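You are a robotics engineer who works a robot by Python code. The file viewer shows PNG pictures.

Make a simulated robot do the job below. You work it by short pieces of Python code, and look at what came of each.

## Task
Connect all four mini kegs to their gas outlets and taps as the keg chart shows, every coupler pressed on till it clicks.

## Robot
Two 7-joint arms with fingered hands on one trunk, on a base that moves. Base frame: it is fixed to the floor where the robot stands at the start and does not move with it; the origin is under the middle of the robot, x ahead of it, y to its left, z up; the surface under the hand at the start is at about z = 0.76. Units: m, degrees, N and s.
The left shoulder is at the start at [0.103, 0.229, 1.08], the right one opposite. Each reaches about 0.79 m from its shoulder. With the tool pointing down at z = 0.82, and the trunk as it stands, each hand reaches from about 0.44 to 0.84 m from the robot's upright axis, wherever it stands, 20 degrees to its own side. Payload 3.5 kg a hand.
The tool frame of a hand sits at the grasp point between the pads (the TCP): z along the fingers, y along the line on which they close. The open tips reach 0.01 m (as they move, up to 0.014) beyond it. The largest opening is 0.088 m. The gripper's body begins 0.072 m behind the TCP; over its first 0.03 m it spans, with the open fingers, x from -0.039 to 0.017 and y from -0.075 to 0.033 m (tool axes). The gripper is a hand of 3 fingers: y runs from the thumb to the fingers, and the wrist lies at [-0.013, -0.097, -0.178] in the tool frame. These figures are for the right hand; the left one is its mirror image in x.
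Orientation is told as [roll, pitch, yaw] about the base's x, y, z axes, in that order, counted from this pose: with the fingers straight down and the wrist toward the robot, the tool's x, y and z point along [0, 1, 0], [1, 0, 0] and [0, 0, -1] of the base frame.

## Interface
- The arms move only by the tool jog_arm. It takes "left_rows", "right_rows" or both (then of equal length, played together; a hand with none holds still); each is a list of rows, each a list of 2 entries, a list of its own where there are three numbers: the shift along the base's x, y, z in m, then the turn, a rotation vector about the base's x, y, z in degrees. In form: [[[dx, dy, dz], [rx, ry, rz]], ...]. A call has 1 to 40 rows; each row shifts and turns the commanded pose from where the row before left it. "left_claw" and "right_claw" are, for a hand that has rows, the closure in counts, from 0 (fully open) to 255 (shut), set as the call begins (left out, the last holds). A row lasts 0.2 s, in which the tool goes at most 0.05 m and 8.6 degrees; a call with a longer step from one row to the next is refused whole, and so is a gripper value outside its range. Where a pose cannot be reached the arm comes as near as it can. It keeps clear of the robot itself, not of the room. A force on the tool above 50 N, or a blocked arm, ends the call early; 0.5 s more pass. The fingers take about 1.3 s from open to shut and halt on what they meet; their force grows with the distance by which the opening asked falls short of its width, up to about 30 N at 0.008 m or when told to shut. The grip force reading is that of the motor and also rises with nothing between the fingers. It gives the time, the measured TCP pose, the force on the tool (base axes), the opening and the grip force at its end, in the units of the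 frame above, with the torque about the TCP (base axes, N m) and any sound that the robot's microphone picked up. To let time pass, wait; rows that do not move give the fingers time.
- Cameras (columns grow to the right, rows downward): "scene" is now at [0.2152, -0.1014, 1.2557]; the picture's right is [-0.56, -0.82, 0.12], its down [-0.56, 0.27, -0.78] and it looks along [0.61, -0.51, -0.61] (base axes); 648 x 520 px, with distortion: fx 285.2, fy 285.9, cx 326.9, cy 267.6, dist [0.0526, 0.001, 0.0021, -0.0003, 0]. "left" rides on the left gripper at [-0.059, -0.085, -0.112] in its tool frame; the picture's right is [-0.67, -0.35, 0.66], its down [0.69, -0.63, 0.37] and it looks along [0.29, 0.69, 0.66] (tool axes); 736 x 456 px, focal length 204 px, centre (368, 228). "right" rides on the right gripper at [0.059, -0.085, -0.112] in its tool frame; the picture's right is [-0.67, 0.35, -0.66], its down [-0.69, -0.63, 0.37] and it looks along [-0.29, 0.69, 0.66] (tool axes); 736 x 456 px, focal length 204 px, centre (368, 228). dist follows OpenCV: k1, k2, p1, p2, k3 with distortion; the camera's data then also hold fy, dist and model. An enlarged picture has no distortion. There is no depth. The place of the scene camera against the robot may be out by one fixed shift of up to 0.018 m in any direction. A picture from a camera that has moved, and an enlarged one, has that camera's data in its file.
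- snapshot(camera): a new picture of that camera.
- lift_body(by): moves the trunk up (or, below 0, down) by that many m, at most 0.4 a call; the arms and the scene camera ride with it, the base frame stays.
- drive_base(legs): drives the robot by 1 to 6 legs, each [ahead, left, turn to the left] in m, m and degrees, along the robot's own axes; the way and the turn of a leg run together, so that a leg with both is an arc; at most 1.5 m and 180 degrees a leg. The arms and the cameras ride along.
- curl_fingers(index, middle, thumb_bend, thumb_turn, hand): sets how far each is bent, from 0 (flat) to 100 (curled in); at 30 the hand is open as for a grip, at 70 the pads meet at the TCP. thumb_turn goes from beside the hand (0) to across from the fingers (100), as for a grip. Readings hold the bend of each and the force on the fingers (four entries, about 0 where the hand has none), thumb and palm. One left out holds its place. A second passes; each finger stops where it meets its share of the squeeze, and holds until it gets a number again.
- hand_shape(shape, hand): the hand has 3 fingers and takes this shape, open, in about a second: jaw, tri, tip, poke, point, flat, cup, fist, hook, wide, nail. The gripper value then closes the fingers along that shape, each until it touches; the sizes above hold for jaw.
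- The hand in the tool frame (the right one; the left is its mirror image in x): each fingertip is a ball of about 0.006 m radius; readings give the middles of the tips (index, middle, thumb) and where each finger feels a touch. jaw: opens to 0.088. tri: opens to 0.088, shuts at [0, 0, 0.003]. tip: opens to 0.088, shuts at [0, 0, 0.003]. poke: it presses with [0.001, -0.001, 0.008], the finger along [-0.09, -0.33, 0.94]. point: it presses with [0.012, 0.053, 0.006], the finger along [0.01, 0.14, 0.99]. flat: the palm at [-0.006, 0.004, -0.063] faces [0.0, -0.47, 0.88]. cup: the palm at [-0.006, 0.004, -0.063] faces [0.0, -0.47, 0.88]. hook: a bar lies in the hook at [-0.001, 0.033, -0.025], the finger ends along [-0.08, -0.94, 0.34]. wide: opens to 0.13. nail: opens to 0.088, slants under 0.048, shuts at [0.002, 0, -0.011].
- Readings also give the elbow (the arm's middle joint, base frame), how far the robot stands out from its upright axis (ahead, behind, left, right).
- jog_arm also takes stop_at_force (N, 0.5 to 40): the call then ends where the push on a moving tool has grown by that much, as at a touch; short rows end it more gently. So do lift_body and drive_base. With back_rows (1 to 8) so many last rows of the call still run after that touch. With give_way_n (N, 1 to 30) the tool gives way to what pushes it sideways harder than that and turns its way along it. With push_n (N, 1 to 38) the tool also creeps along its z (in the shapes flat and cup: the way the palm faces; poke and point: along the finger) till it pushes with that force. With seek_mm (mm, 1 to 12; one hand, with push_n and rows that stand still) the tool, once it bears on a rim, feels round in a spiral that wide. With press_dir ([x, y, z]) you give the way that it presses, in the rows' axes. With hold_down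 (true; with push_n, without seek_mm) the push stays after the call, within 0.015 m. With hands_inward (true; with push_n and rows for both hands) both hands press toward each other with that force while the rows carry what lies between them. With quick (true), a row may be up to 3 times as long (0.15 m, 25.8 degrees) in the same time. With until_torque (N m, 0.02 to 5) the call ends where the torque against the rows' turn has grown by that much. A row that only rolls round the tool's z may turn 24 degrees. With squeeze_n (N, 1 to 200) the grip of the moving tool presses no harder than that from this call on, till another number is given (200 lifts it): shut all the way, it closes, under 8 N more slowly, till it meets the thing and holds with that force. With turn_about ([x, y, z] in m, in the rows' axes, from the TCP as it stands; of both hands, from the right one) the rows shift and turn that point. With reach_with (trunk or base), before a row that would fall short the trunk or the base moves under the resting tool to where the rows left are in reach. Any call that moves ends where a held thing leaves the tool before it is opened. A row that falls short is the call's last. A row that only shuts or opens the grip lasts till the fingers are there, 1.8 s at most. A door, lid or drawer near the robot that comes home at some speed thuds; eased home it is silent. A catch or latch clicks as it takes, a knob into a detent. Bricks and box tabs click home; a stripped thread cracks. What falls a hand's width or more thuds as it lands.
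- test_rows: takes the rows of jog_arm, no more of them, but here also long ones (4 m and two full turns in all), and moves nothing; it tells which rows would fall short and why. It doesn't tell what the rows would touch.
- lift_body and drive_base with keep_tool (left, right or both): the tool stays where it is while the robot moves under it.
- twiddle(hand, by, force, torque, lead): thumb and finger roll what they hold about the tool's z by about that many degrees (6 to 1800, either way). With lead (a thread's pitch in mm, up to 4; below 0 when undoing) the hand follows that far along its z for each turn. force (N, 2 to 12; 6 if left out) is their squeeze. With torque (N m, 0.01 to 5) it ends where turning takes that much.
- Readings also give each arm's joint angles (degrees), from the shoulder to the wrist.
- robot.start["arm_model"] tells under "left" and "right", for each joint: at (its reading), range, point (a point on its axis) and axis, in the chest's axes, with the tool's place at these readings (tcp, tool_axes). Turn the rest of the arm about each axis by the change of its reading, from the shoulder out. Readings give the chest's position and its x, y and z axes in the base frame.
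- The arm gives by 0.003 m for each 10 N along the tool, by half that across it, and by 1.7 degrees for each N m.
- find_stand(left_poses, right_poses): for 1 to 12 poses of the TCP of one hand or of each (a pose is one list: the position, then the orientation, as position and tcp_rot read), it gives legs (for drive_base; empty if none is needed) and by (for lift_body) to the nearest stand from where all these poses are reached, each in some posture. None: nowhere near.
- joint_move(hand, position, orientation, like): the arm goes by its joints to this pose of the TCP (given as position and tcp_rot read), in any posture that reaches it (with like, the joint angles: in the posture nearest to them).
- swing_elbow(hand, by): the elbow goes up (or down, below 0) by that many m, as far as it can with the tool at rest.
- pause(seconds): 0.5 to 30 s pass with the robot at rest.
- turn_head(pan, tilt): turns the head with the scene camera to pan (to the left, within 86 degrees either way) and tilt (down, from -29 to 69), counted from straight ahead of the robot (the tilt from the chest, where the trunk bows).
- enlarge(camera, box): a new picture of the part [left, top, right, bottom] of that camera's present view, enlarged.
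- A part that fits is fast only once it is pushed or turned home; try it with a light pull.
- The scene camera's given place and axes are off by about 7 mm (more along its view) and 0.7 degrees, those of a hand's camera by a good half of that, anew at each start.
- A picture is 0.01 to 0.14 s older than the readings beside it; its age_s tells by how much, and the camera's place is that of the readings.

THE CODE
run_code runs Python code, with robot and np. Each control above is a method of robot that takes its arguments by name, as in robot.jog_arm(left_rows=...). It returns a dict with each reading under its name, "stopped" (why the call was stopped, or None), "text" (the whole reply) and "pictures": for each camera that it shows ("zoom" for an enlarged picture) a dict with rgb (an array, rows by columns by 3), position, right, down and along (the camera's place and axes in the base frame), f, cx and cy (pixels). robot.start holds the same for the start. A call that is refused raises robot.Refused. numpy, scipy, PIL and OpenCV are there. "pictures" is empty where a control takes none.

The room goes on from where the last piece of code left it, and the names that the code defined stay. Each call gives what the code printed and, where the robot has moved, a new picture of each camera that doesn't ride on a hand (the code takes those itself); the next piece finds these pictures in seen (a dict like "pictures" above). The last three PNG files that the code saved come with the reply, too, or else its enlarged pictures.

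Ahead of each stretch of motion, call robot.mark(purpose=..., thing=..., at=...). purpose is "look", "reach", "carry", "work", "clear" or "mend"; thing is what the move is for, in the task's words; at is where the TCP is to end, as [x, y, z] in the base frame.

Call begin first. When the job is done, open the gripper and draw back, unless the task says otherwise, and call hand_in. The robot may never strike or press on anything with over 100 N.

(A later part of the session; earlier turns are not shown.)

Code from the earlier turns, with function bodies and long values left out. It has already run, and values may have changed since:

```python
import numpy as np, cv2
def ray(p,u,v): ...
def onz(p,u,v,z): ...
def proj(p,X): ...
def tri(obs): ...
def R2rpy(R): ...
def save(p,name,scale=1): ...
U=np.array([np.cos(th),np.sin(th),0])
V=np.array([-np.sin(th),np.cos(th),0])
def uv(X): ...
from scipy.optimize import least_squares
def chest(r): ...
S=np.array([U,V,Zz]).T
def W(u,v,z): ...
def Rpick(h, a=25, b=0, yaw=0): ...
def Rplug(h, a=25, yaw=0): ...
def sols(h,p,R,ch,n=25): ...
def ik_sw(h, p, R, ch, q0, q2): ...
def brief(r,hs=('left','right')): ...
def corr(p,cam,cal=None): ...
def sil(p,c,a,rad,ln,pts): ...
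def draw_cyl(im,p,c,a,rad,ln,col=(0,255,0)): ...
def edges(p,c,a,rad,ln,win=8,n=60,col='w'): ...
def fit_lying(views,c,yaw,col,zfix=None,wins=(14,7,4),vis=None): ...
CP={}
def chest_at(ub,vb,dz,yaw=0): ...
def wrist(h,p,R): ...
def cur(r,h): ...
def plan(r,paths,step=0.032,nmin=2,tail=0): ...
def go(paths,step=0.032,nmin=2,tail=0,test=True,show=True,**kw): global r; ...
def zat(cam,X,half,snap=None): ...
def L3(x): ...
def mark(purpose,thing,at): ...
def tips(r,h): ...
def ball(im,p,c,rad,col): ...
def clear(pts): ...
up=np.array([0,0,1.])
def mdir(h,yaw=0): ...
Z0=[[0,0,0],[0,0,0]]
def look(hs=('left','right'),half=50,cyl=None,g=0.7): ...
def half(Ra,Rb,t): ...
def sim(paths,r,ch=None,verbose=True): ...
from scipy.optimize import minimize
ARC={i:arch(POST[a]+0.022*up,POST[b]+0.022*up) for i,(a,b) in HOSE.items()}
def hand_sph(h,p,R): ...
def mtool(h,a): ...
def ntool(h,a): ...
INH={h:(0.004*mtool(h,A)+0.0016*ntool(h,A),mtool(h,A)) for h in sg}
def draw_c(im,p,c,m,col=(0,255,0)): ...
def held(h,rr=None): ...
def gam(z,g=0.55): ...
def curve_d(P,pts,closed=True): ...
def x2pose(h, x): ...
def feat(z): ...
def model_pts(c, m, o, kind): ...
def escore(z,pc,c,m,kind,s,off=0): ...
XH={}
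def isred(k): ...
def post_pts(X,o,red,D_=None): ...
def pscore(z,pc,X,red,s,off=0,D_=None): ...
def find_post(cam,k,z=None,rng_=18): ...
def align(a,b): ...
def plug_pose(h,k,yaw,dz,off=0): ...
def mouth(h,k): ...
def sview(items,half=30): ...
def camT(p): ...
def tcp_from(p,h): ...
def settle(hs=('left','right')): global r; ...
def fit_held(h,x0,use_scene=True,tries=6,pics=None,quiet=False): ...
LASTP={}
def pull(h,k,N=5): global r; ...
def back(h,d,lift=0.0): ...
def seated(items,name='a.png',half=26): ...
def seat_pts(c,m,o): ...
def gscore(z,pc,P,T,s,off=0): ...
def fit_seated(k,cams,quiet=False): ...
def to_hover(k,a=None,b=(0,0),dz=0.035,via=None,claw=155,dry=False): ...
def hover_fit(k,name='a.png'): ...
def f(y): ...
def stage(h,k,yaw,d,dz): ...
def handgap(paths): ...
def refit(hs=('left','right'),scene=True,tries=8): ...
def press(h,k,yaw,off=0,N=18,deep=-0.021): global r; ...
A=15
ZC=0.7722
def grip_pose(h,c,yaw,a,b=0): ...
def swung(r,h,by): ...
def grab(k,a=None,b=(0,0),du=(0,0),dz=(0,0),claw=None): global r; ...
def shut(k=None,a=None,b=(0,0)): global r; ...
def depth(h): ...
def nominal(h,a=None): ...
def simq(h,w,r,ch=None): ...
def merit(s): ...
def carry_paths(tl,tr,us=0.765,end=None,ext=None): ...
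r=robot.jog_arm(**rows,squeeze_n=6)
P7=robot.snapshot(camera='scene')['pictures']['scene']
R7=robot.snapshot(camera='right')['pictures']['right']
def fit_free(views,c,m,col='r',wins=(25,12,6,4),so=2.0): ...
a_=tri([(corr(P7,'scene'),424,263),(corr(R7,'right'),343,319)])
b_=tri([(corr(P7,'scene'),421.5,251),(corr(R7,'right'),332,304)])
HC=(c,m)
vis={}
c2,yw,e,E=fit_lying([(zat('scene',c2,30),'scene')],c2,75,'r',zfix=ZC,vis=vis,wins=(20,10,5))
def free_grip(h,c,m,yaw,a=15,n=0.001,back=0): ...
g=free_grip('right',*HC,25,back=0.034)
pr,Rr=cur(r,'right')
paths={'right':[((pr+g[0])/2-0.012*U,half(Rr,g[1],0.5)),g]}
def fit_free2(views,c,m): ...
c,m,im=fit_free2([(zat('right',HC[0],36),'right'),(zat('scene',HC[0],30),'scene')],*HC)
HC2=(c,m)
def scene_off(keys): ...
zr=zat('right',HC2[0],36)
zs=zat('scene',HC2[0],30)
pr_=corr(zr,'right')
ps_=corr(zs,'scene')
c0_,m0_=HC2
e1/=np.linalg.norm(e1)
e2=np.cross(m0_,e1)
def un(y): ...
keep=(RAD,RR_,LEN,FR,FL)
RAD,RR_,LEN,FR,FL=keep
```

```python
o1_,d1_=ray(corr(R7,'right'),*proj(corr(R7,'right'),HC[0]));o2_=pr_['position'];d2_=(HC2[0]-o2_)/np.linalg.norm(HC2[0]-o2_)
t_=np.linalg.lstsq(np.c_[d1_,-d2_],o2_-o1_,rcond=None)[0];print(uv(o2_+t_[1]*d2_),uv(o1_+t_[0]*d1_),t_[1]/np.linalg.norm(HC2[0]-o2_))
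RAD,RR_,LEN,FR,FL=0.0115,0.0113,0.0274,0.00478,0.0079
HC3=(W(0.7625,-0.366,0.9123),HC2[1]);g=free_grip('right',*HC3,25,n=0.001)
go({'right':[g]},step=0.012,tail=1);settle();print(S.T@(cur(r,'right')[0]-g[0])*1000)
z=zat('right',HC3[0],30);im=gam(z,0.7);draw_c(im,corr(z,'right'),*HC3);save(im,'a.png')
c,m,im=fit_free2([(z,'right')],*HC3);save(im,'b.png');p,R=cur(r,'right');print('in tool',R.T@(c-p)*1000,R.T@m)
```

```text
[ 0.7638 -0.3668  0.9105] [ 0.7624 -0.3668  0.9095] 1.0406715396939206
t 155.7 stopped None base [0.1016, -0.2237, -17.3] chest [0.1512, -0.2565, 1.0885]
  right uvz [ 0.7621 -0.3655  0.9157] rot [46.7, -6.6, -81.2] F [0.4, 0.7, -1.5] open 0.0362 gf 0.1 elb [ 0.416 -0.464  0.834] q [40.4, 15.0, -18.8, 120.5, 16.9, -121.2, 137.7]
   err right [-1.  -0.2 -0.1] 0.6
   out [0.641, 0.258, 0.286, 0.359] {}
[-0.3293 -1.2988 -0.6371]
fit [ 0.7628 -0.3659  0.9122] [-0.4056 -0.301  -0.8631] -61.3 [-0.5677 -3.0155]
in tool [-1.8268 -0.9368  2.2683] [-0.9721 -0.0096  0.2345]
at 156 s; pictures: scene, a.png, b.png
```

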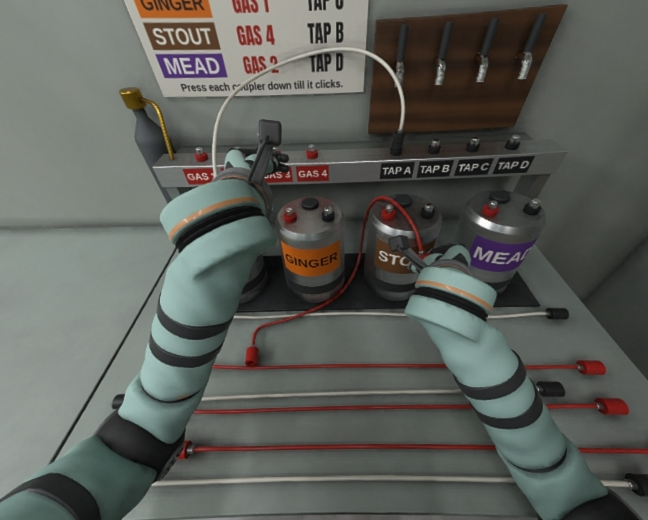

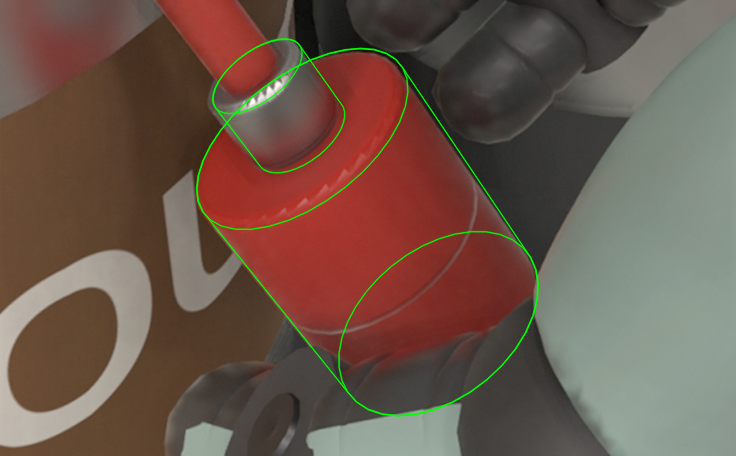

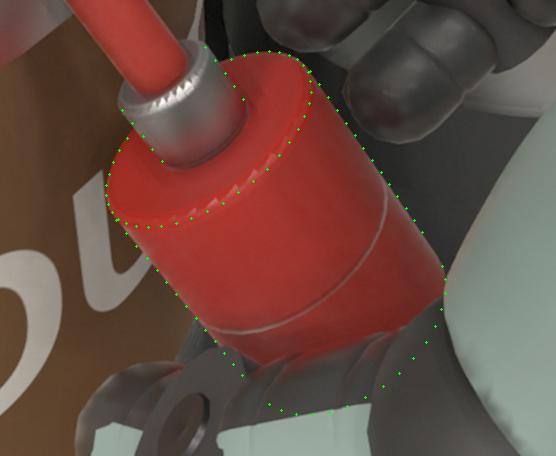

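```python
p,R=cur(r,'right');d=R@(0.0015*ntool('right',14)-0.0008*mtool('right',14))
r=robot.jog_arm(right_rows=[[L3(d),[0,0,0]]]+[Z0]*4,right_claw=255,squeeze_n=12);brief(r,['right']);settle(['right'])
def nominal(h,a=None):
    a=(a or A)+1;XH[h]=np.r_[0.003*mtool(h,a)-0.0005*ntool(h,a)+[0,-0.0003,0],a,-1];INH[h]=x2pose(h,XH[h])
nominal('right');refit(['right'],scene=False,tries=4);depth('right');print(r['right_fingertips'],r.get('right_touch'))
Za=LASTP['right'][0]
r=robot.pause(seconds=4);settle(['right']);refit(['right'],scene=False,tries=4);depth('right');print(r['t'],r['right_fingertips'],r['right_opening'])
save(np.hstack([gam(Za),gam(LASTP['right'][0])]),'a.png')
```

```text
t 157.1 stopped None base [0.1016, -0.2237, -17.3] chest [0.1509, -0.2555, 1.089]
  right uvz [ 0.7629 -0.3662  0.9149] rot [46.6, -6.6, -81.1] F [0.1, 0.1, 0.1] open 0.0158 gf 12.3 elb [ 0.42  -0.466  0.832] q [40.6, 15.0, -18.8, 120.2, 16.9, -121.0, 137.6]
right in hand mm [-3.4 -0.4  0.2] tilt [12.8 -0.3] off [4. 2.] score -63.5 tipdist [15.  15.3 15.1] along [-8.1  5.2 -2.7]
     mouths [(np.float64(-63.5), [-16.7, -0.5, 3.3], [13.0, -0.0]), (np.float64(-62.9), [-16.6, -0.2, 3.9], [14.0, 0.0]), (np.float64(-62.9), [-16.6, -0.2, 4.0], [14.0, -0.0])]
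     [7.8, 3.9, 0.0, 0.0, 11.7, 0.1]
    right tips beyond the axis, mm (index, middle, thumb) [5.2 1.6 3.2]
[[0.0056, 0.0136, 0.0036], [-0.0081, 0.0147, 0.003], [0.0001, -0.0152, 0.0028]] [[0.0046, 0.0094, 0.0028], [-0.0096, 0.0117, 0.002], [0.0, -0.0114, 0.0023]]
right in hand mm [-3.  -0.7  0.4] tilt [13.8 -0. ] off [-8. -5.] score -62.5 tipdist [14.6 15.4 14.9] along [-7.7  5.5 -2.5]
     mouths [(np.float64(-62.5), [-16.4, -0.7, 3.6], [14.0, -0.0]), (np.float64(-61.1), [-16.7, -0.4, 3.4], [13.0, 0.0]), (np.float64(-61.1), [-16.6, -0.5, 3.1], [13.0, 1.0])]
     [8.0, 3.9, 0.0, 0.1, 11.8, 0.0]
    right tips beyond the axis, mm (index, middle, thumb) [5.2 1.4 3.1]
161.1 [[0.0057, 0.013, 0.0036], [-0.0081, 0.0147, 0.003], [0.0001, -0.0152, 0.0028]] 0.0155
at 161 s; pictures: scene, r.png, a.png
```

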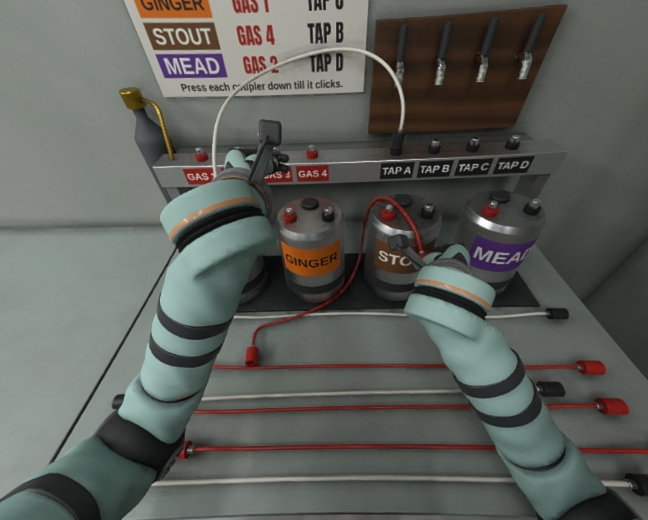

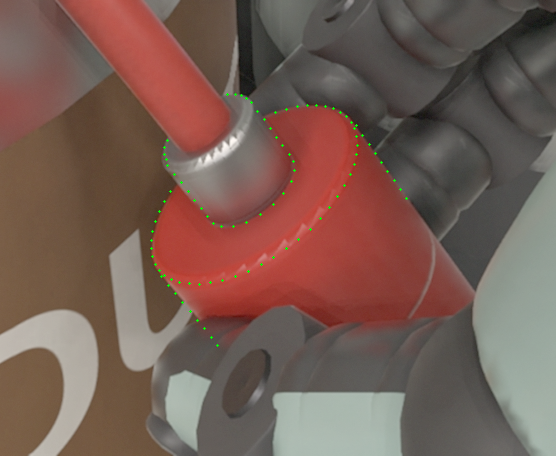

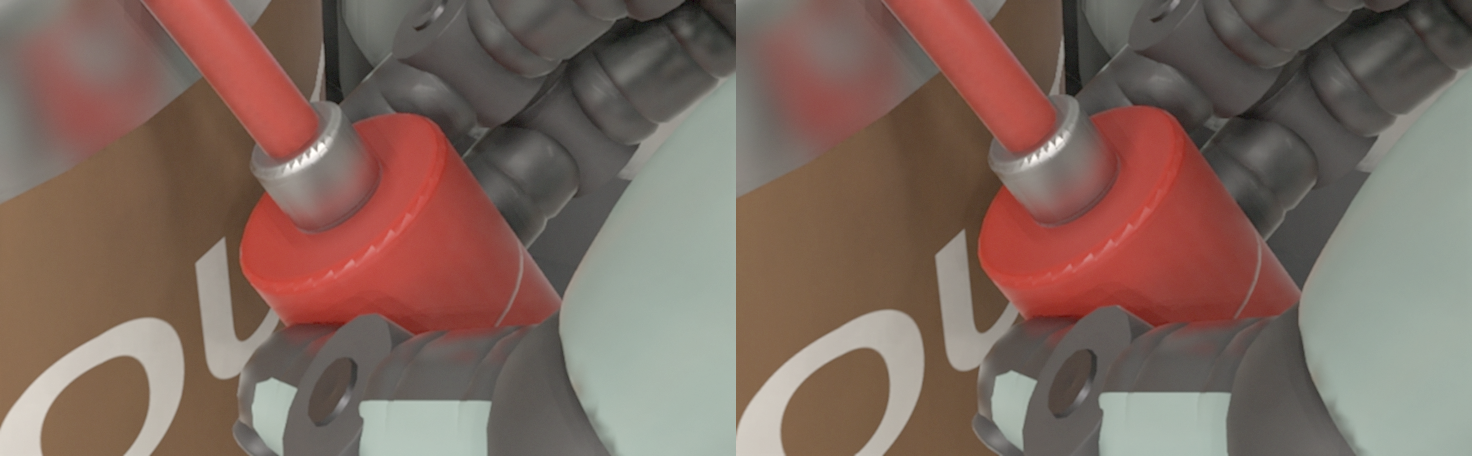

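```python
pr,Rr=cur(r,'right');hv=plug_pose('right','Sr',28,0.010)
paths={'right':[(pr+W(-0.008,0.005,0.06),half(Rr,hv[1],0.35)),(W(0.775,-0.335,1.03),half(Rr,hv[1],0.85)),stage('right','Sr',28,0.02,0.024),hv]}
sim(paths,r);handgap(paths)
mark('carry','red line coupler to Stout red post',hv[0])
go(paths,step=0.025,tail=1);settle(['right']);refit(['right'],scene=False,tries=4);depth('right');print(mouth('right','Sr'))
```

```text
right 9 maxerr 0.0002 min table 0.062 min rack 0.286 qend [ 51.  18. -22. 110.   5. -94. 152.] q6 min -123.0
every row is in reach
right fingertips at the last pose, as now bent (base frame): [[0.715, -0.556, 1.008], [0.711, -0.558, 0.994], [0.707, -0.528, 1.003]]
hand gap 0.102 keg gap 0.018
t 163.8 stopped None base [0.1016, -0.2237, -17.3] chest [0.151, -0.2553, 1.0893]
  right uvz [ 0.835  -0.3089  1.005 ] rot [76.3, 0.0, -79.2] F [-0.3, 0.3, 0.3] open 0.0154 gf 11.9 elb [ 0.466 -0.455  0.865] q [50.3, 15.9, -20.8, 109.5, 3.1, -91.5, 149.8]
   err right [-2.5  0.3  0.1] 0.1
   out [0.691, 0.258, 0.287, 0.349] {}
right in hand mm [-2.9 -0.8 -0.3] tilt [9.3 0.4] off [11.  1.] score -62.2 tipdist [14.8 15.  14.8] along [-7.7  7.3 -2.5]
     mouths [(np.float64(-62.2), [-16.4, -0.7, 1.9], [9.0, 0.0]), (np.float64(-62.2), [-16.4, -0.7, 2.0], [9.0, 0.0]), (np.float64(-61.8), [-16.5, -0.9, 2.1], [9.0, -0.0])]
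     [7.9, 3.8, 0.0, 0.1, 11.6, 0.0]
    right tips beyond the axis, mm (index, middle, thumb) [5.2 3.3 3.5]
(array([-2.6, -0.6, 10.9]), array([-3.7, -2.5]))
at 164 s; pictures: scene, r.png
```

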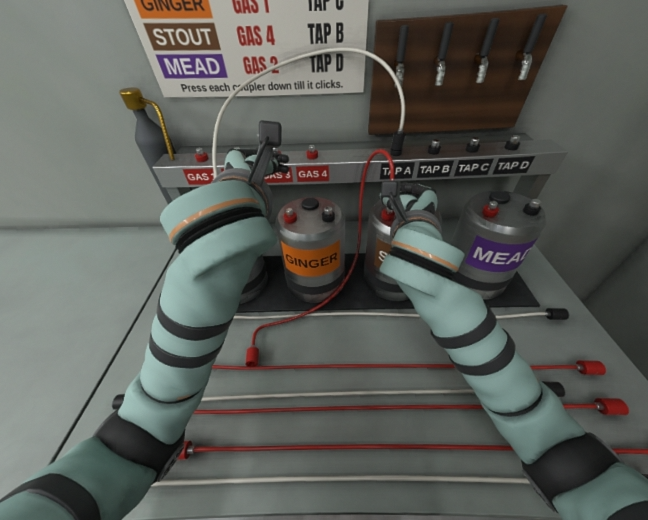

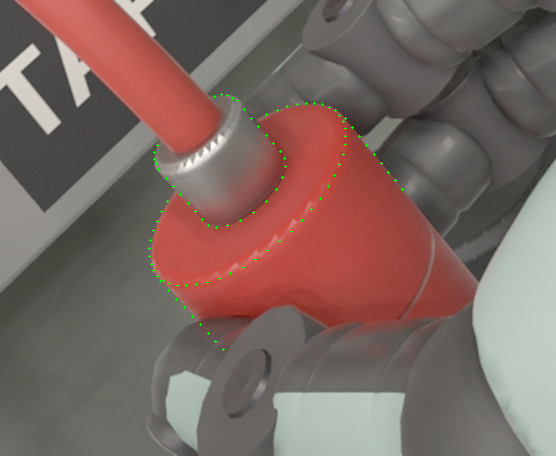

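```python
def seat(h,k,yaw,off=0):
    global r
    p1=plug_pose(h,k,yaw,0.003,off);p2=plug_pose(h,k,yaw,-0.0045,off)
    go({h:[p1,p2]},step=0.004,stop_at_force=4,tail=1,show=False);settle([h])
    print('seat',k,r['stopped'] and r['stopped'][:50],r.get('heard'),'F',r[h+'_ft_force'],r[h+'_finger forces'],'mouth',mouth(h,k));return mouth(h,k)[0][2]
def press(h,k,N=18,sq=26,travel=0.018):
    global r
    n=int(round(travel/0.003))
    r=robot.jog_arm(**{h+'_rows':[Z0]+[[[0,0,-0.003],[0,0,0]]]*n+[Z0]},stop_at_force=N,squeeze_n=sq)
    print('press',k,r['stopped'] and r['stopped'][:60],'HEARD',r.get('heard'),'F',r[h+'_ft_force'],r[h+'_finger forces'],r[h+'_opening']);hd=r.get('heard');settle([h]);print('  mouth',mouth(h,k))
    return hd
mark('work','red line coupler onto Stout red post',plug_pose('right','Sr',28,-0.010)[0])
zz=seat('right','Sr',28)
refit(['right'],scene=False,tries=4);depth('right');print(mouth('right','Sr'))
```

```text
seat Sr stopped in row 10 (right hand): the force on the t None F [1.1, 2.1, -2.6] [7.8, 3.7, 0.0, 0.0, 12.8, 0.1] mouth (array([ 0.5, -1.4, -2.3]), array([-0.3,  0.2]))
right in hand mm [-3.  -1.4 -0.8] tilt [ 8.9 -1.7] off [ 6. 27.] score -62.7 tipdist [15.3 16.  15. ] along [-8.3  6.7 -2.1]
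     mouths [(np.float64(-62.7), [-16.5, -1.8, 1.3], [9.0, -2.0]), (np.float64(-62.6), [-16.5, -1.9, 1.2], [9.0, -2.0]), (np.float64(-62.5), [-16.7, -1.6, 1.6], [9.0, -2.0])]
     [7.8, 3.7, 0.0, 0.0, 12.8, 0.1]
    right tips beyond the axis, mm (index, middle, thumb) [5.7 4.  4.1]
(array([-0.6, -0.7, -2.3]), array([-1.7,  1.9]))
at 166 s; pictures: scene, r.png
```

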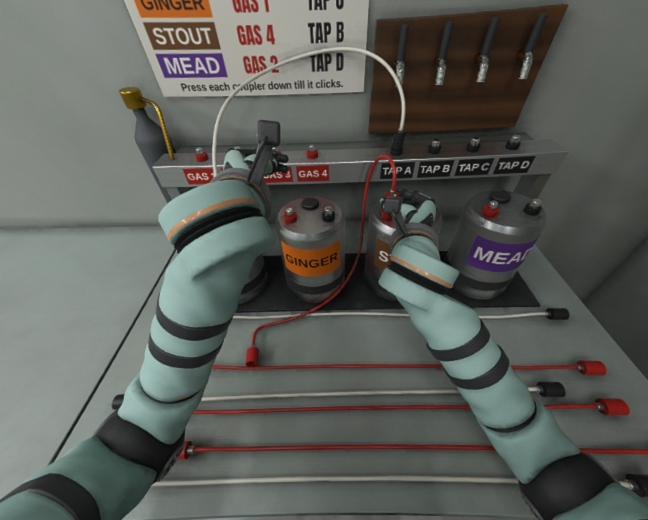

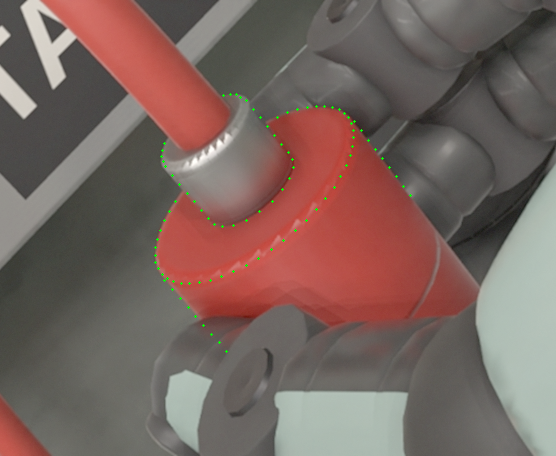

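```python
hd=press('right','Sr',N=21)
look(['right'])
if hd:
    mark('work','light pull on the coupler at Stout red post',cur(r,'right')[0]+0.003*up);pull('right','Sr')
```

```text
press Sr None HEARD snap F [3.8, -1.8, 18.4] [16.5, 9.7, 0.1, 0.0, 24.0, 0.0] 0.0127
  mouth (array([ -0.6,   1.4, -12.6]), array([-0.9,  1.6]))
pull: None [0.0, 0.9, -3.0] rose mm 1.0 heard None [[0.0058, 0.0128, 0.0032], [-0.0101, 0.0141, 0.0027], [0.0003, -0.0141, 0.0024]]
(array([ -0.8,   1.5, -10.6]), array([-1.7,  1.6]))
at 170 s; pictures: scene, a.png
```

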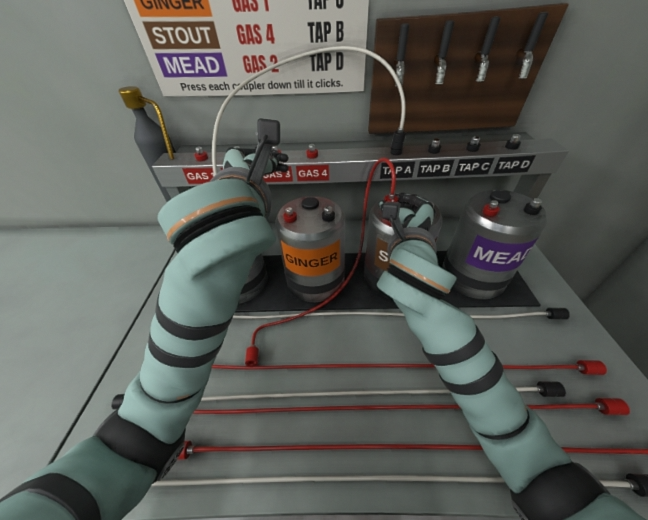

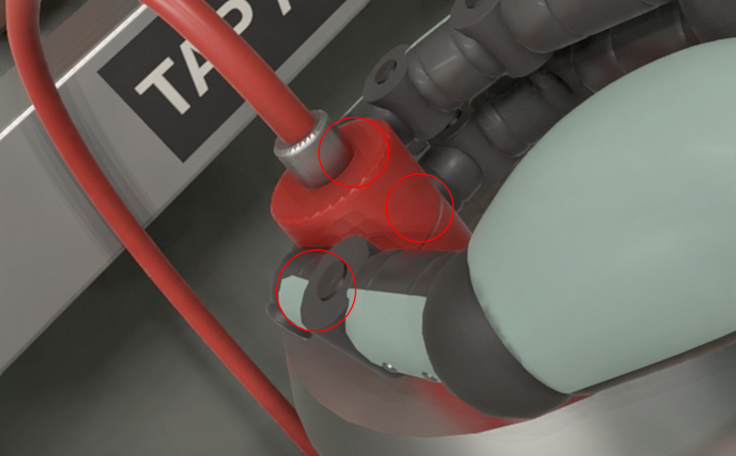

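```python
def grip_pose(h,c,yaw,a,b=0):
    R=Rpick(h,a,b,yaw);return c-0.003*mdir(h,yaw)+0.0016*up,R
ZC=0.772
settle();vis={}
c2,yw,e,E=fit_lying([(zat('scene',CP['r4L'][0],30),'scene')],*CP['r4L'],'r',zfix=ZC,vis=vis,wins=(20,10,5));print(uv(c2),yw);CP['r4L']=(c2,yw)
pl,Rl=cur(r,'left')
for a,b in ((12,0),(12,10),(5,10),(12,18)):
    g=grip_pose('left',c2,yw,a,b)
    w=[(W(0.70,-0.08,1.0),half(Rl,g[1],0.35)),(g[0]+0.11*up,half(Rl,g[1],0.85)),(g[0]+0.035*up,g[1]),g]
    s_=simq('left',w,r);print(a,b,{k:np.round(v,3) for k,v in s_.items()},uv(wrist('left',*g)));print(robot.test_rows(**plan(r,{'left':w},step=0.04))['text'][:300]);handgap({'left':w})
```

```text
[ 0.6617 -0.0502  0.772 ] 96.75690392098505
12 0 {'err': np.float64(0.083), 'table': np.float64(0.083), 'rack': np.float64(0.656), 'q': array([  52.676,  -18.589,   17.254,   74.063,    2.802, -152.625,  145.05 ]), 'q6': np.float64(-152.625), 'q7': np.float64(145.05)} [ 0.7002 -0.1433  0.9504]
left hand would fall short: row 7, 8, 9, 10, 11, 12, 13, 14, 15 (row 7: the arm would meet the robot's body; short by 0.012 m and 4.0 degrees; another posture of the arm reaches the last pose; with reach_with the robot looks for a place from which the rows are in reach)
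left fingertips at the last p
hand gap 0.072 keg gap 0.008
12 10 {'err': np.float64(0.081), 'table': np.float64(0.085), 'rack': np.float64(0.658), 'q': array([  52.214,  -19.744,   21.474,   79.961,    8.61 , -152.828,  141.523]), 'q6': np.float64(-152.828), 'q7': np.float64(141.523)} [ 0.6964 -0.1114  0.9646]
left hand would fall short: row 7, 8, 9, 10, 11, 12, 13, 14, 15 (row 7: the arm would meet the robot's body; short by 0.014 m and 5.0 degrees; another posture of the arm reaches the last pose; with reach_with the robot looks for a place from which the rows are in reach)
left fingertips at the last p
hand gap 0.103 keg gap 0.008
5 10 {'err': np.float64(0.066), 'table': np.float64(0.079), 'rack': np.float64(0.659), 'q': array([  42.928,  -19.281,   10.577,   91.173,   11.709, -151.761,  145.454]), 'q6': np.float64(-151.761), 'q7': np.float64(145.454)} [ 0.6748 -0.1137  0.9662]
left hand would fall short: row 7, 8, 9, 10, 11, 12, 13, 14 (row 7: the arm would meet the robot's body; short by 0.012 m and 4.0 degrees; another posture of the arm reaches the last pose; with reach_with the robot looks for a place from which the rows are in reach)
left fingertips at the last pose,
hand gap 0.096 keg gap 0.008
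12 18 {'err': np.float64(0.083), 'table': np.float64(0.087), 'rack': np.float64(0.659), 'q': array([  52.59 ,  -20.604,   25.954,   83.515,   13.288, -152.979,  138.641]), 'q6': np.float64(-152.979), 'q7': np.float64(138.641)} [ 0.6932 -0.0844  0.9717]
left hand would fall short: row 7, 8, 9, 10, 11, 12, 13, 14, 15 (row 7: the arm would meet the robot's body; short by 0.017 m and 6.0 degrees; another posture of the arm reaches the last pose; with reach_with the robot looks for a place from which the rows are in reach)
left fingertips at the last p
hand gap 0.11 keg gap 0.008
at 170 s; pictures: scene, 529_zoom.png
```

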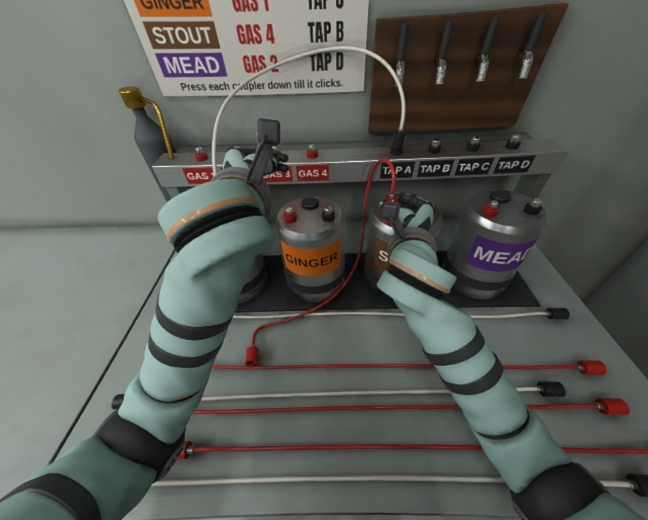

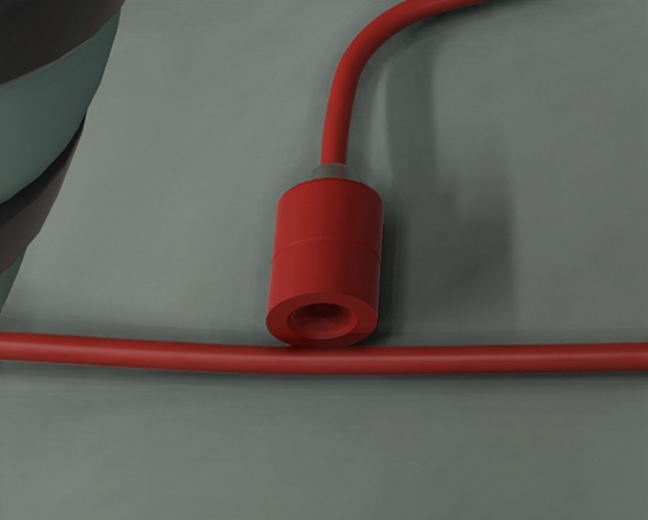

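```python
ch=chest(r);nominal('left',12)
for a,b in ((10,0),(10,12)):
  g=grip_pose('left',c2,yw,a,b);print(a,b)
  ss=sols('left',*g,ch,50);ss.sort(key=lambda s:(np.sign(s[0][5]),s[1][3][2]))
  for q,pts in ss[::2]:
    r2=dict(r);r2['left_joint angles']=list(q);r2['left_position']=L3(g[0]);r2['left_tcp_rot']=L3(R2rpy(g[1]))
    st=stage('left','G4',36,0.2,0.045)
    w=[(g[0]+0.05*up,half(g[1],st[1],0.05)),(W(0.70,-0.08,0.93),half(g[1],st[1],0.6)),st,plug_pose('left','G4',36,0.0)]
    s_=simq('left',w,r2);print('  ',q.round(),uv(pts[3]).round(2),clear(pts)[0],'->',round(s_['err'],3),s_['table'],s_['q'].round(),round(s_['q6']))
```

```text
10 0
   [  85.   35.  -79.   87.  143. -154. -131.] [0.57 0.11 1.02] 0.191 -> 0.0 0.207 [ 102.   34.  -81.   67.   31.  -65. -169.] -158
   [  87.   36.  -83.   87.  141. -148. -136.] [0.58 0.11 1.03] 0.191 -> 0.0 0.207 [ 102.   34.  -80.   67.   30.  -65. -170.] -149
   [ 113.   30. -121.   86.  140. -101. -167.] [0.59 0.04 1.14] 0.191 -> 0.0 0.207 [ 121.   31. -118.   67.   42.  -56. -147.] -101
   [  90.   36.  -87.   87. -152.  142.  -71.] [0.58 0.1  1.04] 0.191 -> 0.005 0.207 [ 132.   21. -143.   67. -156.   47.   25.] 47
   [  92.   36.  -91.   87. -145.  136.  -67.] [0.58 0.1  1.06] 0.191 -> 0.005 0.207 [ 132.   21. -142.   67. -156.   47.   25.] 47
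   [ 103.   34. -105.   87. -123.  118.  -56.] [0.59 0.08 1.1 ] 0.191 -> 0.005 0.207 [ 132.   21. -143.   67. -156.   47.   25.] 47
   [ 111.   31. -118.   86. -106.  104.  -51.] [0.59 0.05 1.13] 0.191 -> 0.005 0.207 [ 132.   21. -143.   67. -156.   46.   25.] 46
10 12
   [  72.   38.  -60.   93.  140. -161. -131.] [0.55 0.14 0.97] 0.205 -> 0.0 0.204 [ 101.   34.  -80.   67.   30.  -65. -170.] -162
   [ 126.   27. -140.   93.  145.  -68.  169.] [0.57 0.02 1.2 ] 0.207 -> 0.081 0.223 [ 112.    4. -144.   10.   93.  -30.  170.] -68
   [ 126.   27. -141.   93.  146.  -67.  168.] [0.57 0.01 1.2 ] 0.207 -> 0.084 0.223 [ 112.    4. -144.   10.   94.  -30.  169.] -67
   [  83.   43.  -77.   93. -149.  133.  -68.] [0.56 0.14 1.03] 0.207 -> 0.005 0.223 [ 132.   21. -143.   67. -156.   46.   26.] 46
   [  91.   44.  -89.   94. -133.  119.  -58.] [0.57 0.14 1.07] 0.207 -> 0.004 0.223 [ 132.   20. -143.   67. -156.   46.   26.] 46
at 170 s; pictures: none, as the robot has not moved
```

```python
for dz in (0.03,0.10,0.18,0.25):
  ch=chest_at(0.175,-0.18,dz)
  for a,b,dy in ((10,0,0),(10,12,0),(5,15,0),(5,15,-12)):
    g=grip_pose('left',c2,yw+dy,a,b);o=[]
    q=np.array([45,0,0,100,20,-120,150.])
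    for q2 in (-10,0,10,20,30):
        q,e,pts=ik_sw('left',*g,ch,q,q2)
        if e<1e-3 and abs(q[5])<158 and abs(q[6])<168: o.append((q.round().astype(int).tolist(),clear(pts)[0]))
    print(dz,a,b,dy,o)
print(chest(r),chest_at(0.175,-0.18,0.03))
```

```text
0.03 10 0 0 []
0.03 10 12 0 []
0.03 5 15 0 []
0.03 5 15 -12 []
0.1 10 0 0 []
0.1 10 12 0 []
0.1 5 15 0 []
0.1 5 15 -12 [([37, -10, 0, 82, 33, -151, 149], np.float64(0.148))]
0.18 10 0 0 [([61, -10, 17, 11, -5, -110, 154], np.float64(0.192))]
0.18 10 12 0 [([46, -10, 10, 41, 11, -120, 146], np.float64(0.207)), ([47, 0, -17, 41, 43, -125, 159], np.float64(0.207))]
0.18 5 15 0 [([40, -10, 7, 52, 13, -120, 146], np.float64(0.211)), ([40, 0, -14, 52, 39, -124, 159], np.float64(0.211))]
0.18 5 15 -12 [([37, -10, 4, 56, 11, -116, 133], np.float64(0.211)), ([38, 0, -15, 56, 34, -121, 146], np.float64(0.211)), ([42, 10, -36, 56, 56, -120, 157], np.float64(0.211)), ([54, 20, -65, 57, 79, -108, 165], np.float64(0.211))]
0.25 10 0 0 []
0.25 10 12 0 []
0.25 5 15 0 []
0.25 5 15 -12 []
(array([ 0.1528, -0.2554,  1.0891]), array([[ 0.9293,  0.2977,  0.2187],
       [-0.2862,  0.9545, -0.0833],
       [-0.2335,  0.0149,  0.9722]])) (array([ 0.1422, -0.2568,  1.0915]), array([[ 0.9303,  0.2973,  0.2149],
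       [-0.2847,  0.9546, -0.0883],
       [-0.2314,  0.0209,  0.9726]]))
at 170 s; pictures: none, as the robot has not moved
```

```python
ch=chest(r)
for yy in (30,45,55,65):
  for a,b in ((5,0),(5,12)):
    g=grip_pose('left',c2,yy,a,b);o=[]
    q=np.array([45,0,0,100,20,-120,120.])
    for q2 in (0,10,20,30,40,50,60):
        q,e,pts=ik_sw('left',*g,ch,q,q2)
        if e<1e-3 and abs(q[5])<158 and abs(q[6])<168: o.append((q.round().astype(int).tolist(),float(clear(pts)[0])))
    w=[(W(0.70,-0.08,1.0),half(Rl,g[1],0.25)),(g[0]+0.11*up,half(Rl,g[1],0.6)),(g[0]+0.035*up,half(Rl,g[1],0.95)),g]
    s_=simq('left',w,r)
    print(yy,a,b,o[:1],o[-1:],'| path',round(s_['err'],3),s_['table'],s_['q'].round(),robot.test_rows(**plan(r,{'left':w},step=0.04))['text'][:60])
```

```text
30 5 0 [([30, 0, -19, 115, 25, -140, 96], 0.057)] [([58, 40, -58, 117, 82, -146, 157], 0.164)] | path 0.0 0.055 [  33.    7.  -24.  116.   39. -148.  110.] every row is in reach
left fingertips at the last pose, as n
30 5 12 [] [] | path 0.0 0.056 [  34.   -3.  -10.  111.   44. -155.  103.] every row is in reach
left fingertips at the last pose, as n
45 5 0 [] [] | path 0.0 0.056 [  33.   -3.  -19.  110.   29. -154.  118.] every row is in reach
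left fingertips at the last pose, as n
45 5 12 [] [] | path 0.0 0.058 [  35.  -11.   -5.  108.   32. -157.  109.] every row is in reach
left fingertips at the last pose, as n
55 5 0 [] [] | path 0.0 0.058 [  34.   -9.  -15.  106.   23. -157.  123.] every row is in reach
left fingertips at the last pose, as n
55 5 12 [] [] | path 0.0 0.06 [  37.  -16.   -2.  106.   25. -157.  115.] left hand would fall short: row 12, 13 (row 12: the arm woul
65 5 0 [] [] | path 0.0 0.06 [  36.  -14.  -10.  102.   16. -159.  129.] left hand would fall short: row 13 (row 13: the arm would me
65 5 12 [] [] | path 0.003 0.063 [  39.  -19.    2.  103.   21. -159.  122.] left hand would fall short: row 11, 12, 13 (row 11: the arm
at 170 s; pictures: scene
```

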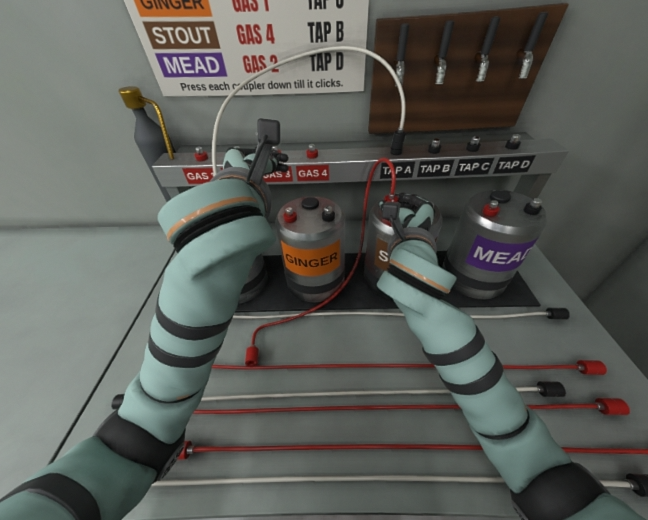

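```python
AF=165
g=grip_pose('left',c2,yw,AF,180);print(uv(g[0]),S.T@g[1],S.T@g[1]@mtool('left',AF))
w1=[(W(0.72,-0.09,1.02),half(Rl,g[1],0.3)),(g[0]+0.13*up,half(Rl,g[1],0.8)),(g[0]+0.034*up,g[1])]
s_=simq('left',w1+[g],r);print(s_);print(robot.test_rows(**plan(r,{'left':w1},step=0.04))['text'][:200]);handgap({'left':w1+[g]})
r2=dict(r);r2['left_joint angles']=list(s_['q']);r2['left_position']=L3(g[0]);r2['left_tcp_rot']=L3(R2rpy(g[1]))
XH['left']=np.r_[0.003*mtool('left',AF),AF,0];INH['left']=x2pose('left',XH['left'])
for ps in (-10,-20,-30,-40):
    st=stage('left','G4',180+ps,0.2,0.05);e_=plug_pose('left','G4',180+ps,-0.01)
    w=[(g[0]+0.06*up,half(g[1],st[1],0.05)),(W(0.70,-0.08,0.95),half(g[1],st[1],0.55)),st,e_]
    s2=simq('left',w,r2);C,rr=hand_sph('left',*e_)
    print(ps,{k:np.round(v,3) for k,v in s2.items()},'wrist',uv(C[9]),'cam',uv(C[10]),'pen',(rr[:,None]-np.linalg.norm(C[:,None]-ARC[5][None],axis=2)).max().round(3))
```

```text
[ 0.6646 -0.0499  0.7736] [[ 0.9592  0.1177 -0.257 ]
 [ 0.1136 -0.9931 -0.0305]
 [-0.2588 -0.     -0.9659]] [-0.9931 -0.1177 -0.    ]
{'err': np.float64(0.00019821666792307273), 'table': np.float64(0.102), 'rack': np.float64(0.679), 'q': array([ 51.5831,  47.5361, -36.9606,  90.9496, 122.4237, -91.6098, -13.9879]), 'q6': np.float64(-105.02412471539836), 'q7': np.float64(136.98514297434994)}
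every row is in reach
left fingertips at the last pose, as now bent (base frame): [[0.615, -0.242, 0.809], [0.63, -0.242, 0.808], [0.619, -0.258, 0.812]]
hand gap 0.111 keg gap 0.008
-10 {'err': np.float64(0.0), 'table': np.float64(0.177), 'rack': np.float64(0.75), 'q': array([ 83.504,  26.931, -38.326,  65.541,  42.411, -40.12 , -42.326]), 'q6': np.float64(-91.927), 'q7': np.float64(1.775)} wrist [ 0.7931 -0.1016  1.0976] cam [ 0.8396 -0.1056  1.011 ] pen -0.037
-20 {'err': np.float64(0.0), 'table': np.float64(0.177), 'rack': np.float64(0.68), 'q': array([ 89.459,  28.229, -51.098,  65.31 ,  29.772, -46.939, -13.742]), 'q6': np.float64(-99.649), 'q7': np.float64(15.951)} wrist [ 0.7844 -0.1344  1.0976] cam [ 0.8309 -0.1302  1.011 ] pen -0.069
-30 {'err': np.float64(0.0), 'table': np.float64(0.177), 'rack': np.float64(0.613), 'q': array([ 97.214,  27.027, -64.498,  61.571,  28.579, -56.469,   7.275]), 'q6': np.float64(-113.894), 'q7': np.float64(31.756)} wrist [ 0.7815 -0.1681  1.0976] cam [ 0.8265 -0.156   1.011 ] pen -0.099
-40 {'err': np.float64(0.0), 'table': np.float64(0.177), 'rack': np.float64(0.552), 'q': array([104.188,  22.231, -75.345,  53.658,  33.967, -65.064,  20.348]), 'q6': np.float64(-125.424), 'q7': np.float64(46.525)} wrist [ 0.7845 -0.2019  1.0976] cam [ 0.8267 -0.1821  1.011 ] pen -0.098
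at 170 s; pictures: scene
```

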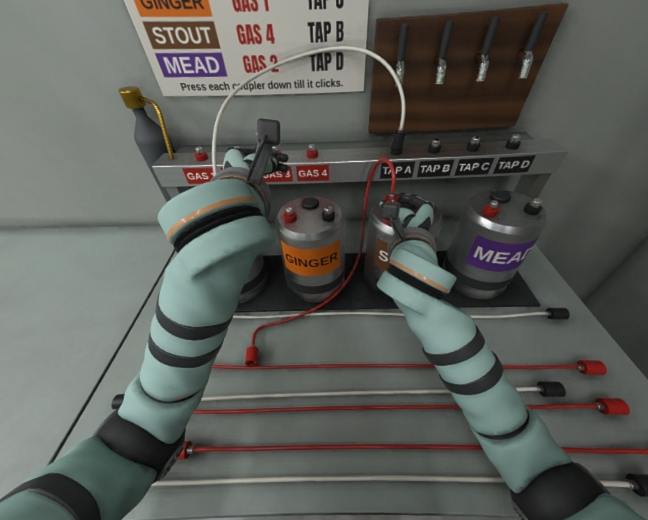

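```python
AF=164;A=15
mark('clear','red line coupler on Stout',back('right',0.06)[0])
r=robot.jog_arm(right_rows=[Z0],right_claw=150,squeeze_n=12);settle()
g=grip_pose('left',c2,yw,AF,180);pl,Rl=cur(r,'left');pr,Rr=cur(r,'right')
w1=[(W(0.72,-0.09,1.02),half(Rl,g[1],0.3)),(g[0]+0.13*up-0.01*U,half(Rl,g[1],0.8)),(g[0]+0.034*up,g[1])]
def hover_path(h,kk,a,b=0,dz=0.034,bk=0.06,r_=None):
    r_=r_ or r;p,R=cur(r_,h);g=grip_pose(h,*CP[kk],a,b);G=uv(g[0]);best=None
    w0=[(p-bk*R[:,2]+0.01*up,R)] if bk else [];P=uv(w0[0][0] if bk else p)
    for f1,f2 in ((0.25,0.75),(0.1,0.55),(0.05,0.35),(0.45,0.9),(0.6,0.95)):
        for zz in (0.12,0.08):
            um=min(0.745,G[0]+0.06,P[0]-0.03)
            w=w0+[(W(um,P[1]*0.65+G[1]*0.35,max(P[2]-0.04,0.99) if P[0]>0.8 else P[2]*0.75+G[2]*0.25),half(R,g[1],f1)),(W(G[0]+0.005,P[1]*0.12+G[1]*0.88,G[2]+zz),half(R,g[1],f2)),(g[0]+dz*up,g[1])]
            s_=simq(h,w+[g],r_);m=merit(s_)
            if best is None or m>best[0]+0.001: best=(m,w,(f1,f2,zz),s_)
    print(h,best[2],{k:np.round(v,3) for k,v in best[3].items()});return best[1]
paths={'left':w1,'right':hover_path('right','r3R',A)};sim(paths,r);handgap(paths)
```

```text
right (0.6, 0.95, 0.08) {'err': np.float64(0.0), 'table': np.float64(0.056), 'rack': np.float64(0.103), 'q': array([  8.762,  40.677,  14.692, 118.85 ,  55.178, -97.111,  33.13 ]), 'q6': np.float64(-128.196), 'q7': np.float64(145.481)}
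left 30 maxerr 0.0001 min table 0.104 min rack 0.677 qend [ 55.  50. -37.  92. 127. -94. -10.] q6 min -105.0
right 30 maxerr 0.0001 min table 0.056 min rack 0.102 qend [  11.   44.   16.  121.   62. -104.   38.] q6 min -128.0
every row is in reach
left fingertips at the last pose, as now bent (base frame): [[0.617, -0.242, 0.81], [0.631, -0.242, 0.808], [0.621, -0.258, 0.812]]
right fingertips at the last pose, as now bent (base frame): [[0.448, -0.805, 0.801], [0.443, -0.819, 0.806], [0.399, -0.795, 0.803]]
hand gap 0.115 keg gap 0.017
at 172 s; pictures: scene
```

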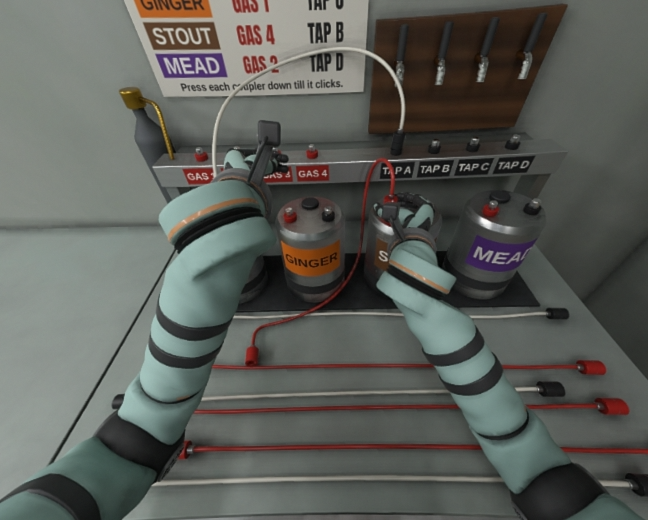

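```python
gr_=grip_pose('right',*CP['r3R'],A)
wr=[(pr-0.06*Rr[:,2]+0.012*up,Rr),(W(0.73,-0.42,0.99),half(Rr,gr_[1],0.3)),(W(0.70,-0.52,0.93),half(Rr,gr_[1],0.6))]
paths={'left':w1,'right':wr};sim(paths,r);handgap(paths)
mark('mend','red line: loose coupler on the bench',g[0])
go(paths,left_claw=158,right_claw=158,tail=1);settle()
vis={};z=zat('left',c2+0.015*up,55)
c2,yw,e,E=fit_lying([(z,'left')],c2,yw,'r',zfix=ZC,vis=vis,wins=(20,10,5));print(uv(c2),yw,e)
for t in tips(r,'left'): ball(vis[id(z)],corr(z,'left'),t,0.006,(255,0,0))
save(vis[id(z)],'a.png');save(fit_seated('Sr',['scene']),'b.png')
```

```text
left 30 maxerr 0.0001 min table 0.104 min rack 0.677 qend [ 55.  50. -37.  92. 127. -94. -10.] q6 min -105.0
right 30 maxerr 0.0002 min table 0.056 min rack 0.112 qend [  25.   45.   12.  131.   67. -106.   87.] q6 min -110.0
every row is in reach
left fingertips at the last pose, as now bent (base frame): [[0.617, -0.242, 0.81], [0.631, -0.242, 0.808], [0.621, -0.258, 0.812]]
right fingertips at the last pose, as now bent (base frame): [[0.535, -0.717, 0.933], [0.527, -0.728, 0.928], [0.497, -0.689, 0.92]]
hand gap 0.113 keg gap 0.014
t 178.9 stopped None base [0.1016, -0.2237, -17.3] chest [0.1499, -0.2555, 1.09]
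  left uvz [ 0.6669 -0.0522  0.8082] rot [-16.0, 0.1, -100.6] F [0.5, -0.3, -0.8] open 0.014 gf 0.1 elb [0.469 0.238 0.968] q [57.5, 51.7, -42.2, 91.1, 128.3, -89.3, -13.3]
  right uvz [ 0.6997 -0.5216  0.9293] rot [22.8, -13.3, -41.4] F [0.6, -0.3, 0.0] open 0.0333 gf 0.1 elb [ 0.33  -0.664  0.915] q [22.6, 54.9, 7.7, 130.3, 65.2, -96.5, 90.8]
   err left [ 2.3 -2.4  0.6] 0.1
   err right [-0.3 -1.6 -0.7] 0.2
   out [0.61, 0.258, 0.483, 0.572] {}
[ 0.6629 -0.0517  0.772 ] 98.11409064028396 0.5178038395370663
Sr mouth mm [  0.   -0.2 -11.9] top leans (u,v) deg [-0.4 -0.4] offs [array([-1., -3.])]
at 181 s; pictures: scene, a.png, b.png
```

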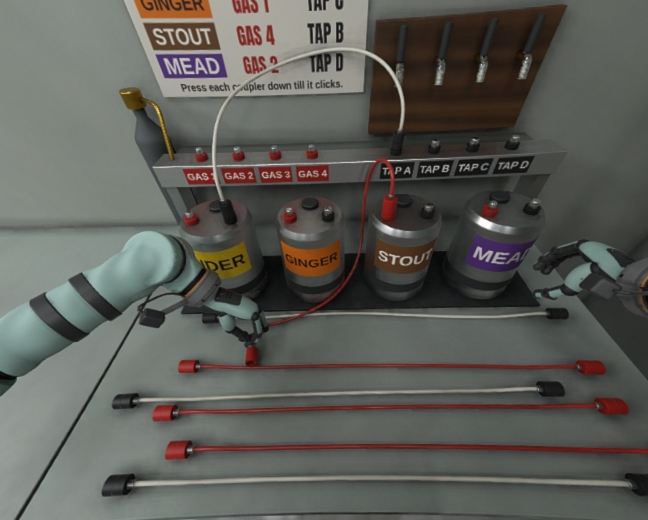

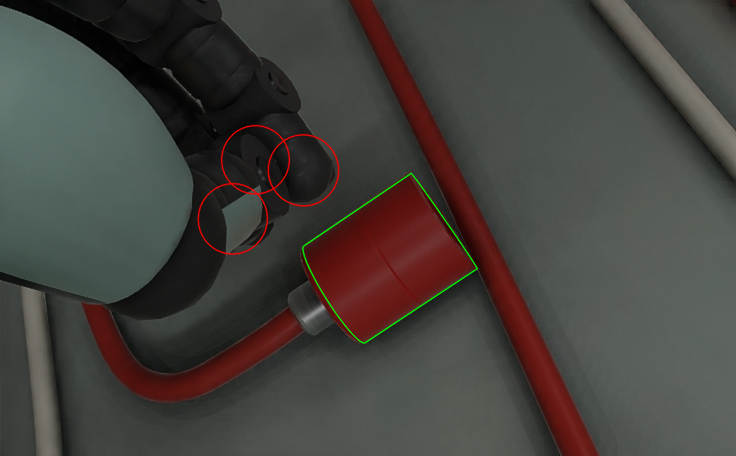

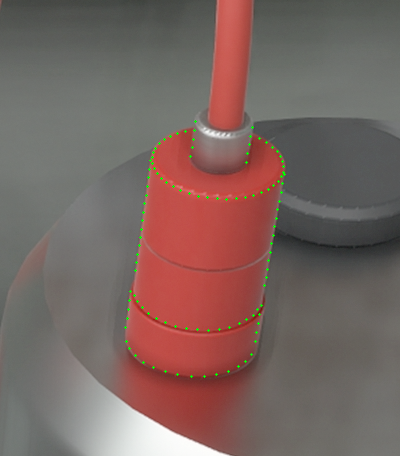

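```python
print(r['left_fingertips'],r['left_bend'],r['left_finger forces'])
mark('mend','right elbow away from the rack',cur(r,'right')[0])
r=robot.swing_elbow(hand='right',by=-0.08);brief(r);print(r['stands out'],r['left_fingertips'],r['left_bend'])
```

```text
[[-0.0051, -0.0008, -0.0041], [0.0098, -0.0003, -0.0071], [0.0013, 0.0066, -0.0062]] [75.0, 75.0, 80.0, 100.0] [0.0, 0.0, 0.1, 0.0, 0.0, 0.0]
t 182.5 stopped None base [0.1016, -0.2237, -17.3] chest [0.1508, -0.2555, 1.0896]
  left uvz [ 0.6671 -0.0519  0.8082] rot [-16.0, 0.1, -100.6] F [0.5, 0.1, -0.1] open 0.014 gf 0.0 elb [0.465 0.241 0.969] q [57.4, 51.7, -42.2, 91.1, 128.3, -89.3, -13.3]
  right uvz [ 0.6997 -0.5211  0.9292] rot [22.8, -13.2, -41.3] F [-0.1, -0.1, 0.4] open 0.0333 gf 0.0 elb [ 0.37  -0.549  0.835] q [29.7, 26.5, 20.4, 130.6, 64.1, -118.0, 75.0]
[0.61, 0.258, 0.483, 0.444] [[-0.0051, -0.0008, -0.0041], [0.0098, -0.0003, -0.0071], [0.0013, 0.0066, -0.0062]] [75.0, 75.0, 80.0, 100.0]
at 183 s; pictures: scene
```

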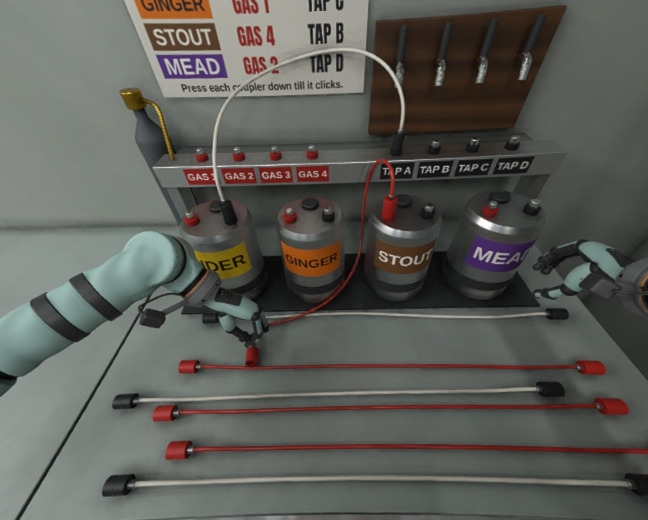

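```python
mark('mend','red line: loose coupler on the bench (uncross the fingers)',cur(r,'left')[0])
r=robot.curl_fingers(index=50,middle=50,thumb_bend=50,thumb_turn=100,hand='left');brief(r,['left']);print(r['left_fingertips'],r['left_bend'],r['left_shape'])
```

```text
t 184.2 stopped None base [0.1016, -0.2237, -17.3] chest [0.1504, -0.2559, 1.0896]
  left uvz [ 0.6669 -0.0521  0.8082] rot [-16.0, 0.1, -100.6] F [-0.4, -0.5, 0.0] open 0.0 gf 0.1 elb [0.465 0.241 0.969] q [57.4, 51.6, -42.2, 91.0, 128.3, -89.3, -13.4]
[[-0.0038, -0.0021, -0.0044], [0.0089, -0.0015, -0.0066], [0.0002, 0.006, -0.0057]] [75.0, 76.0, 80.0, 100.0] fingers
at 184 s; pictures: scene
```

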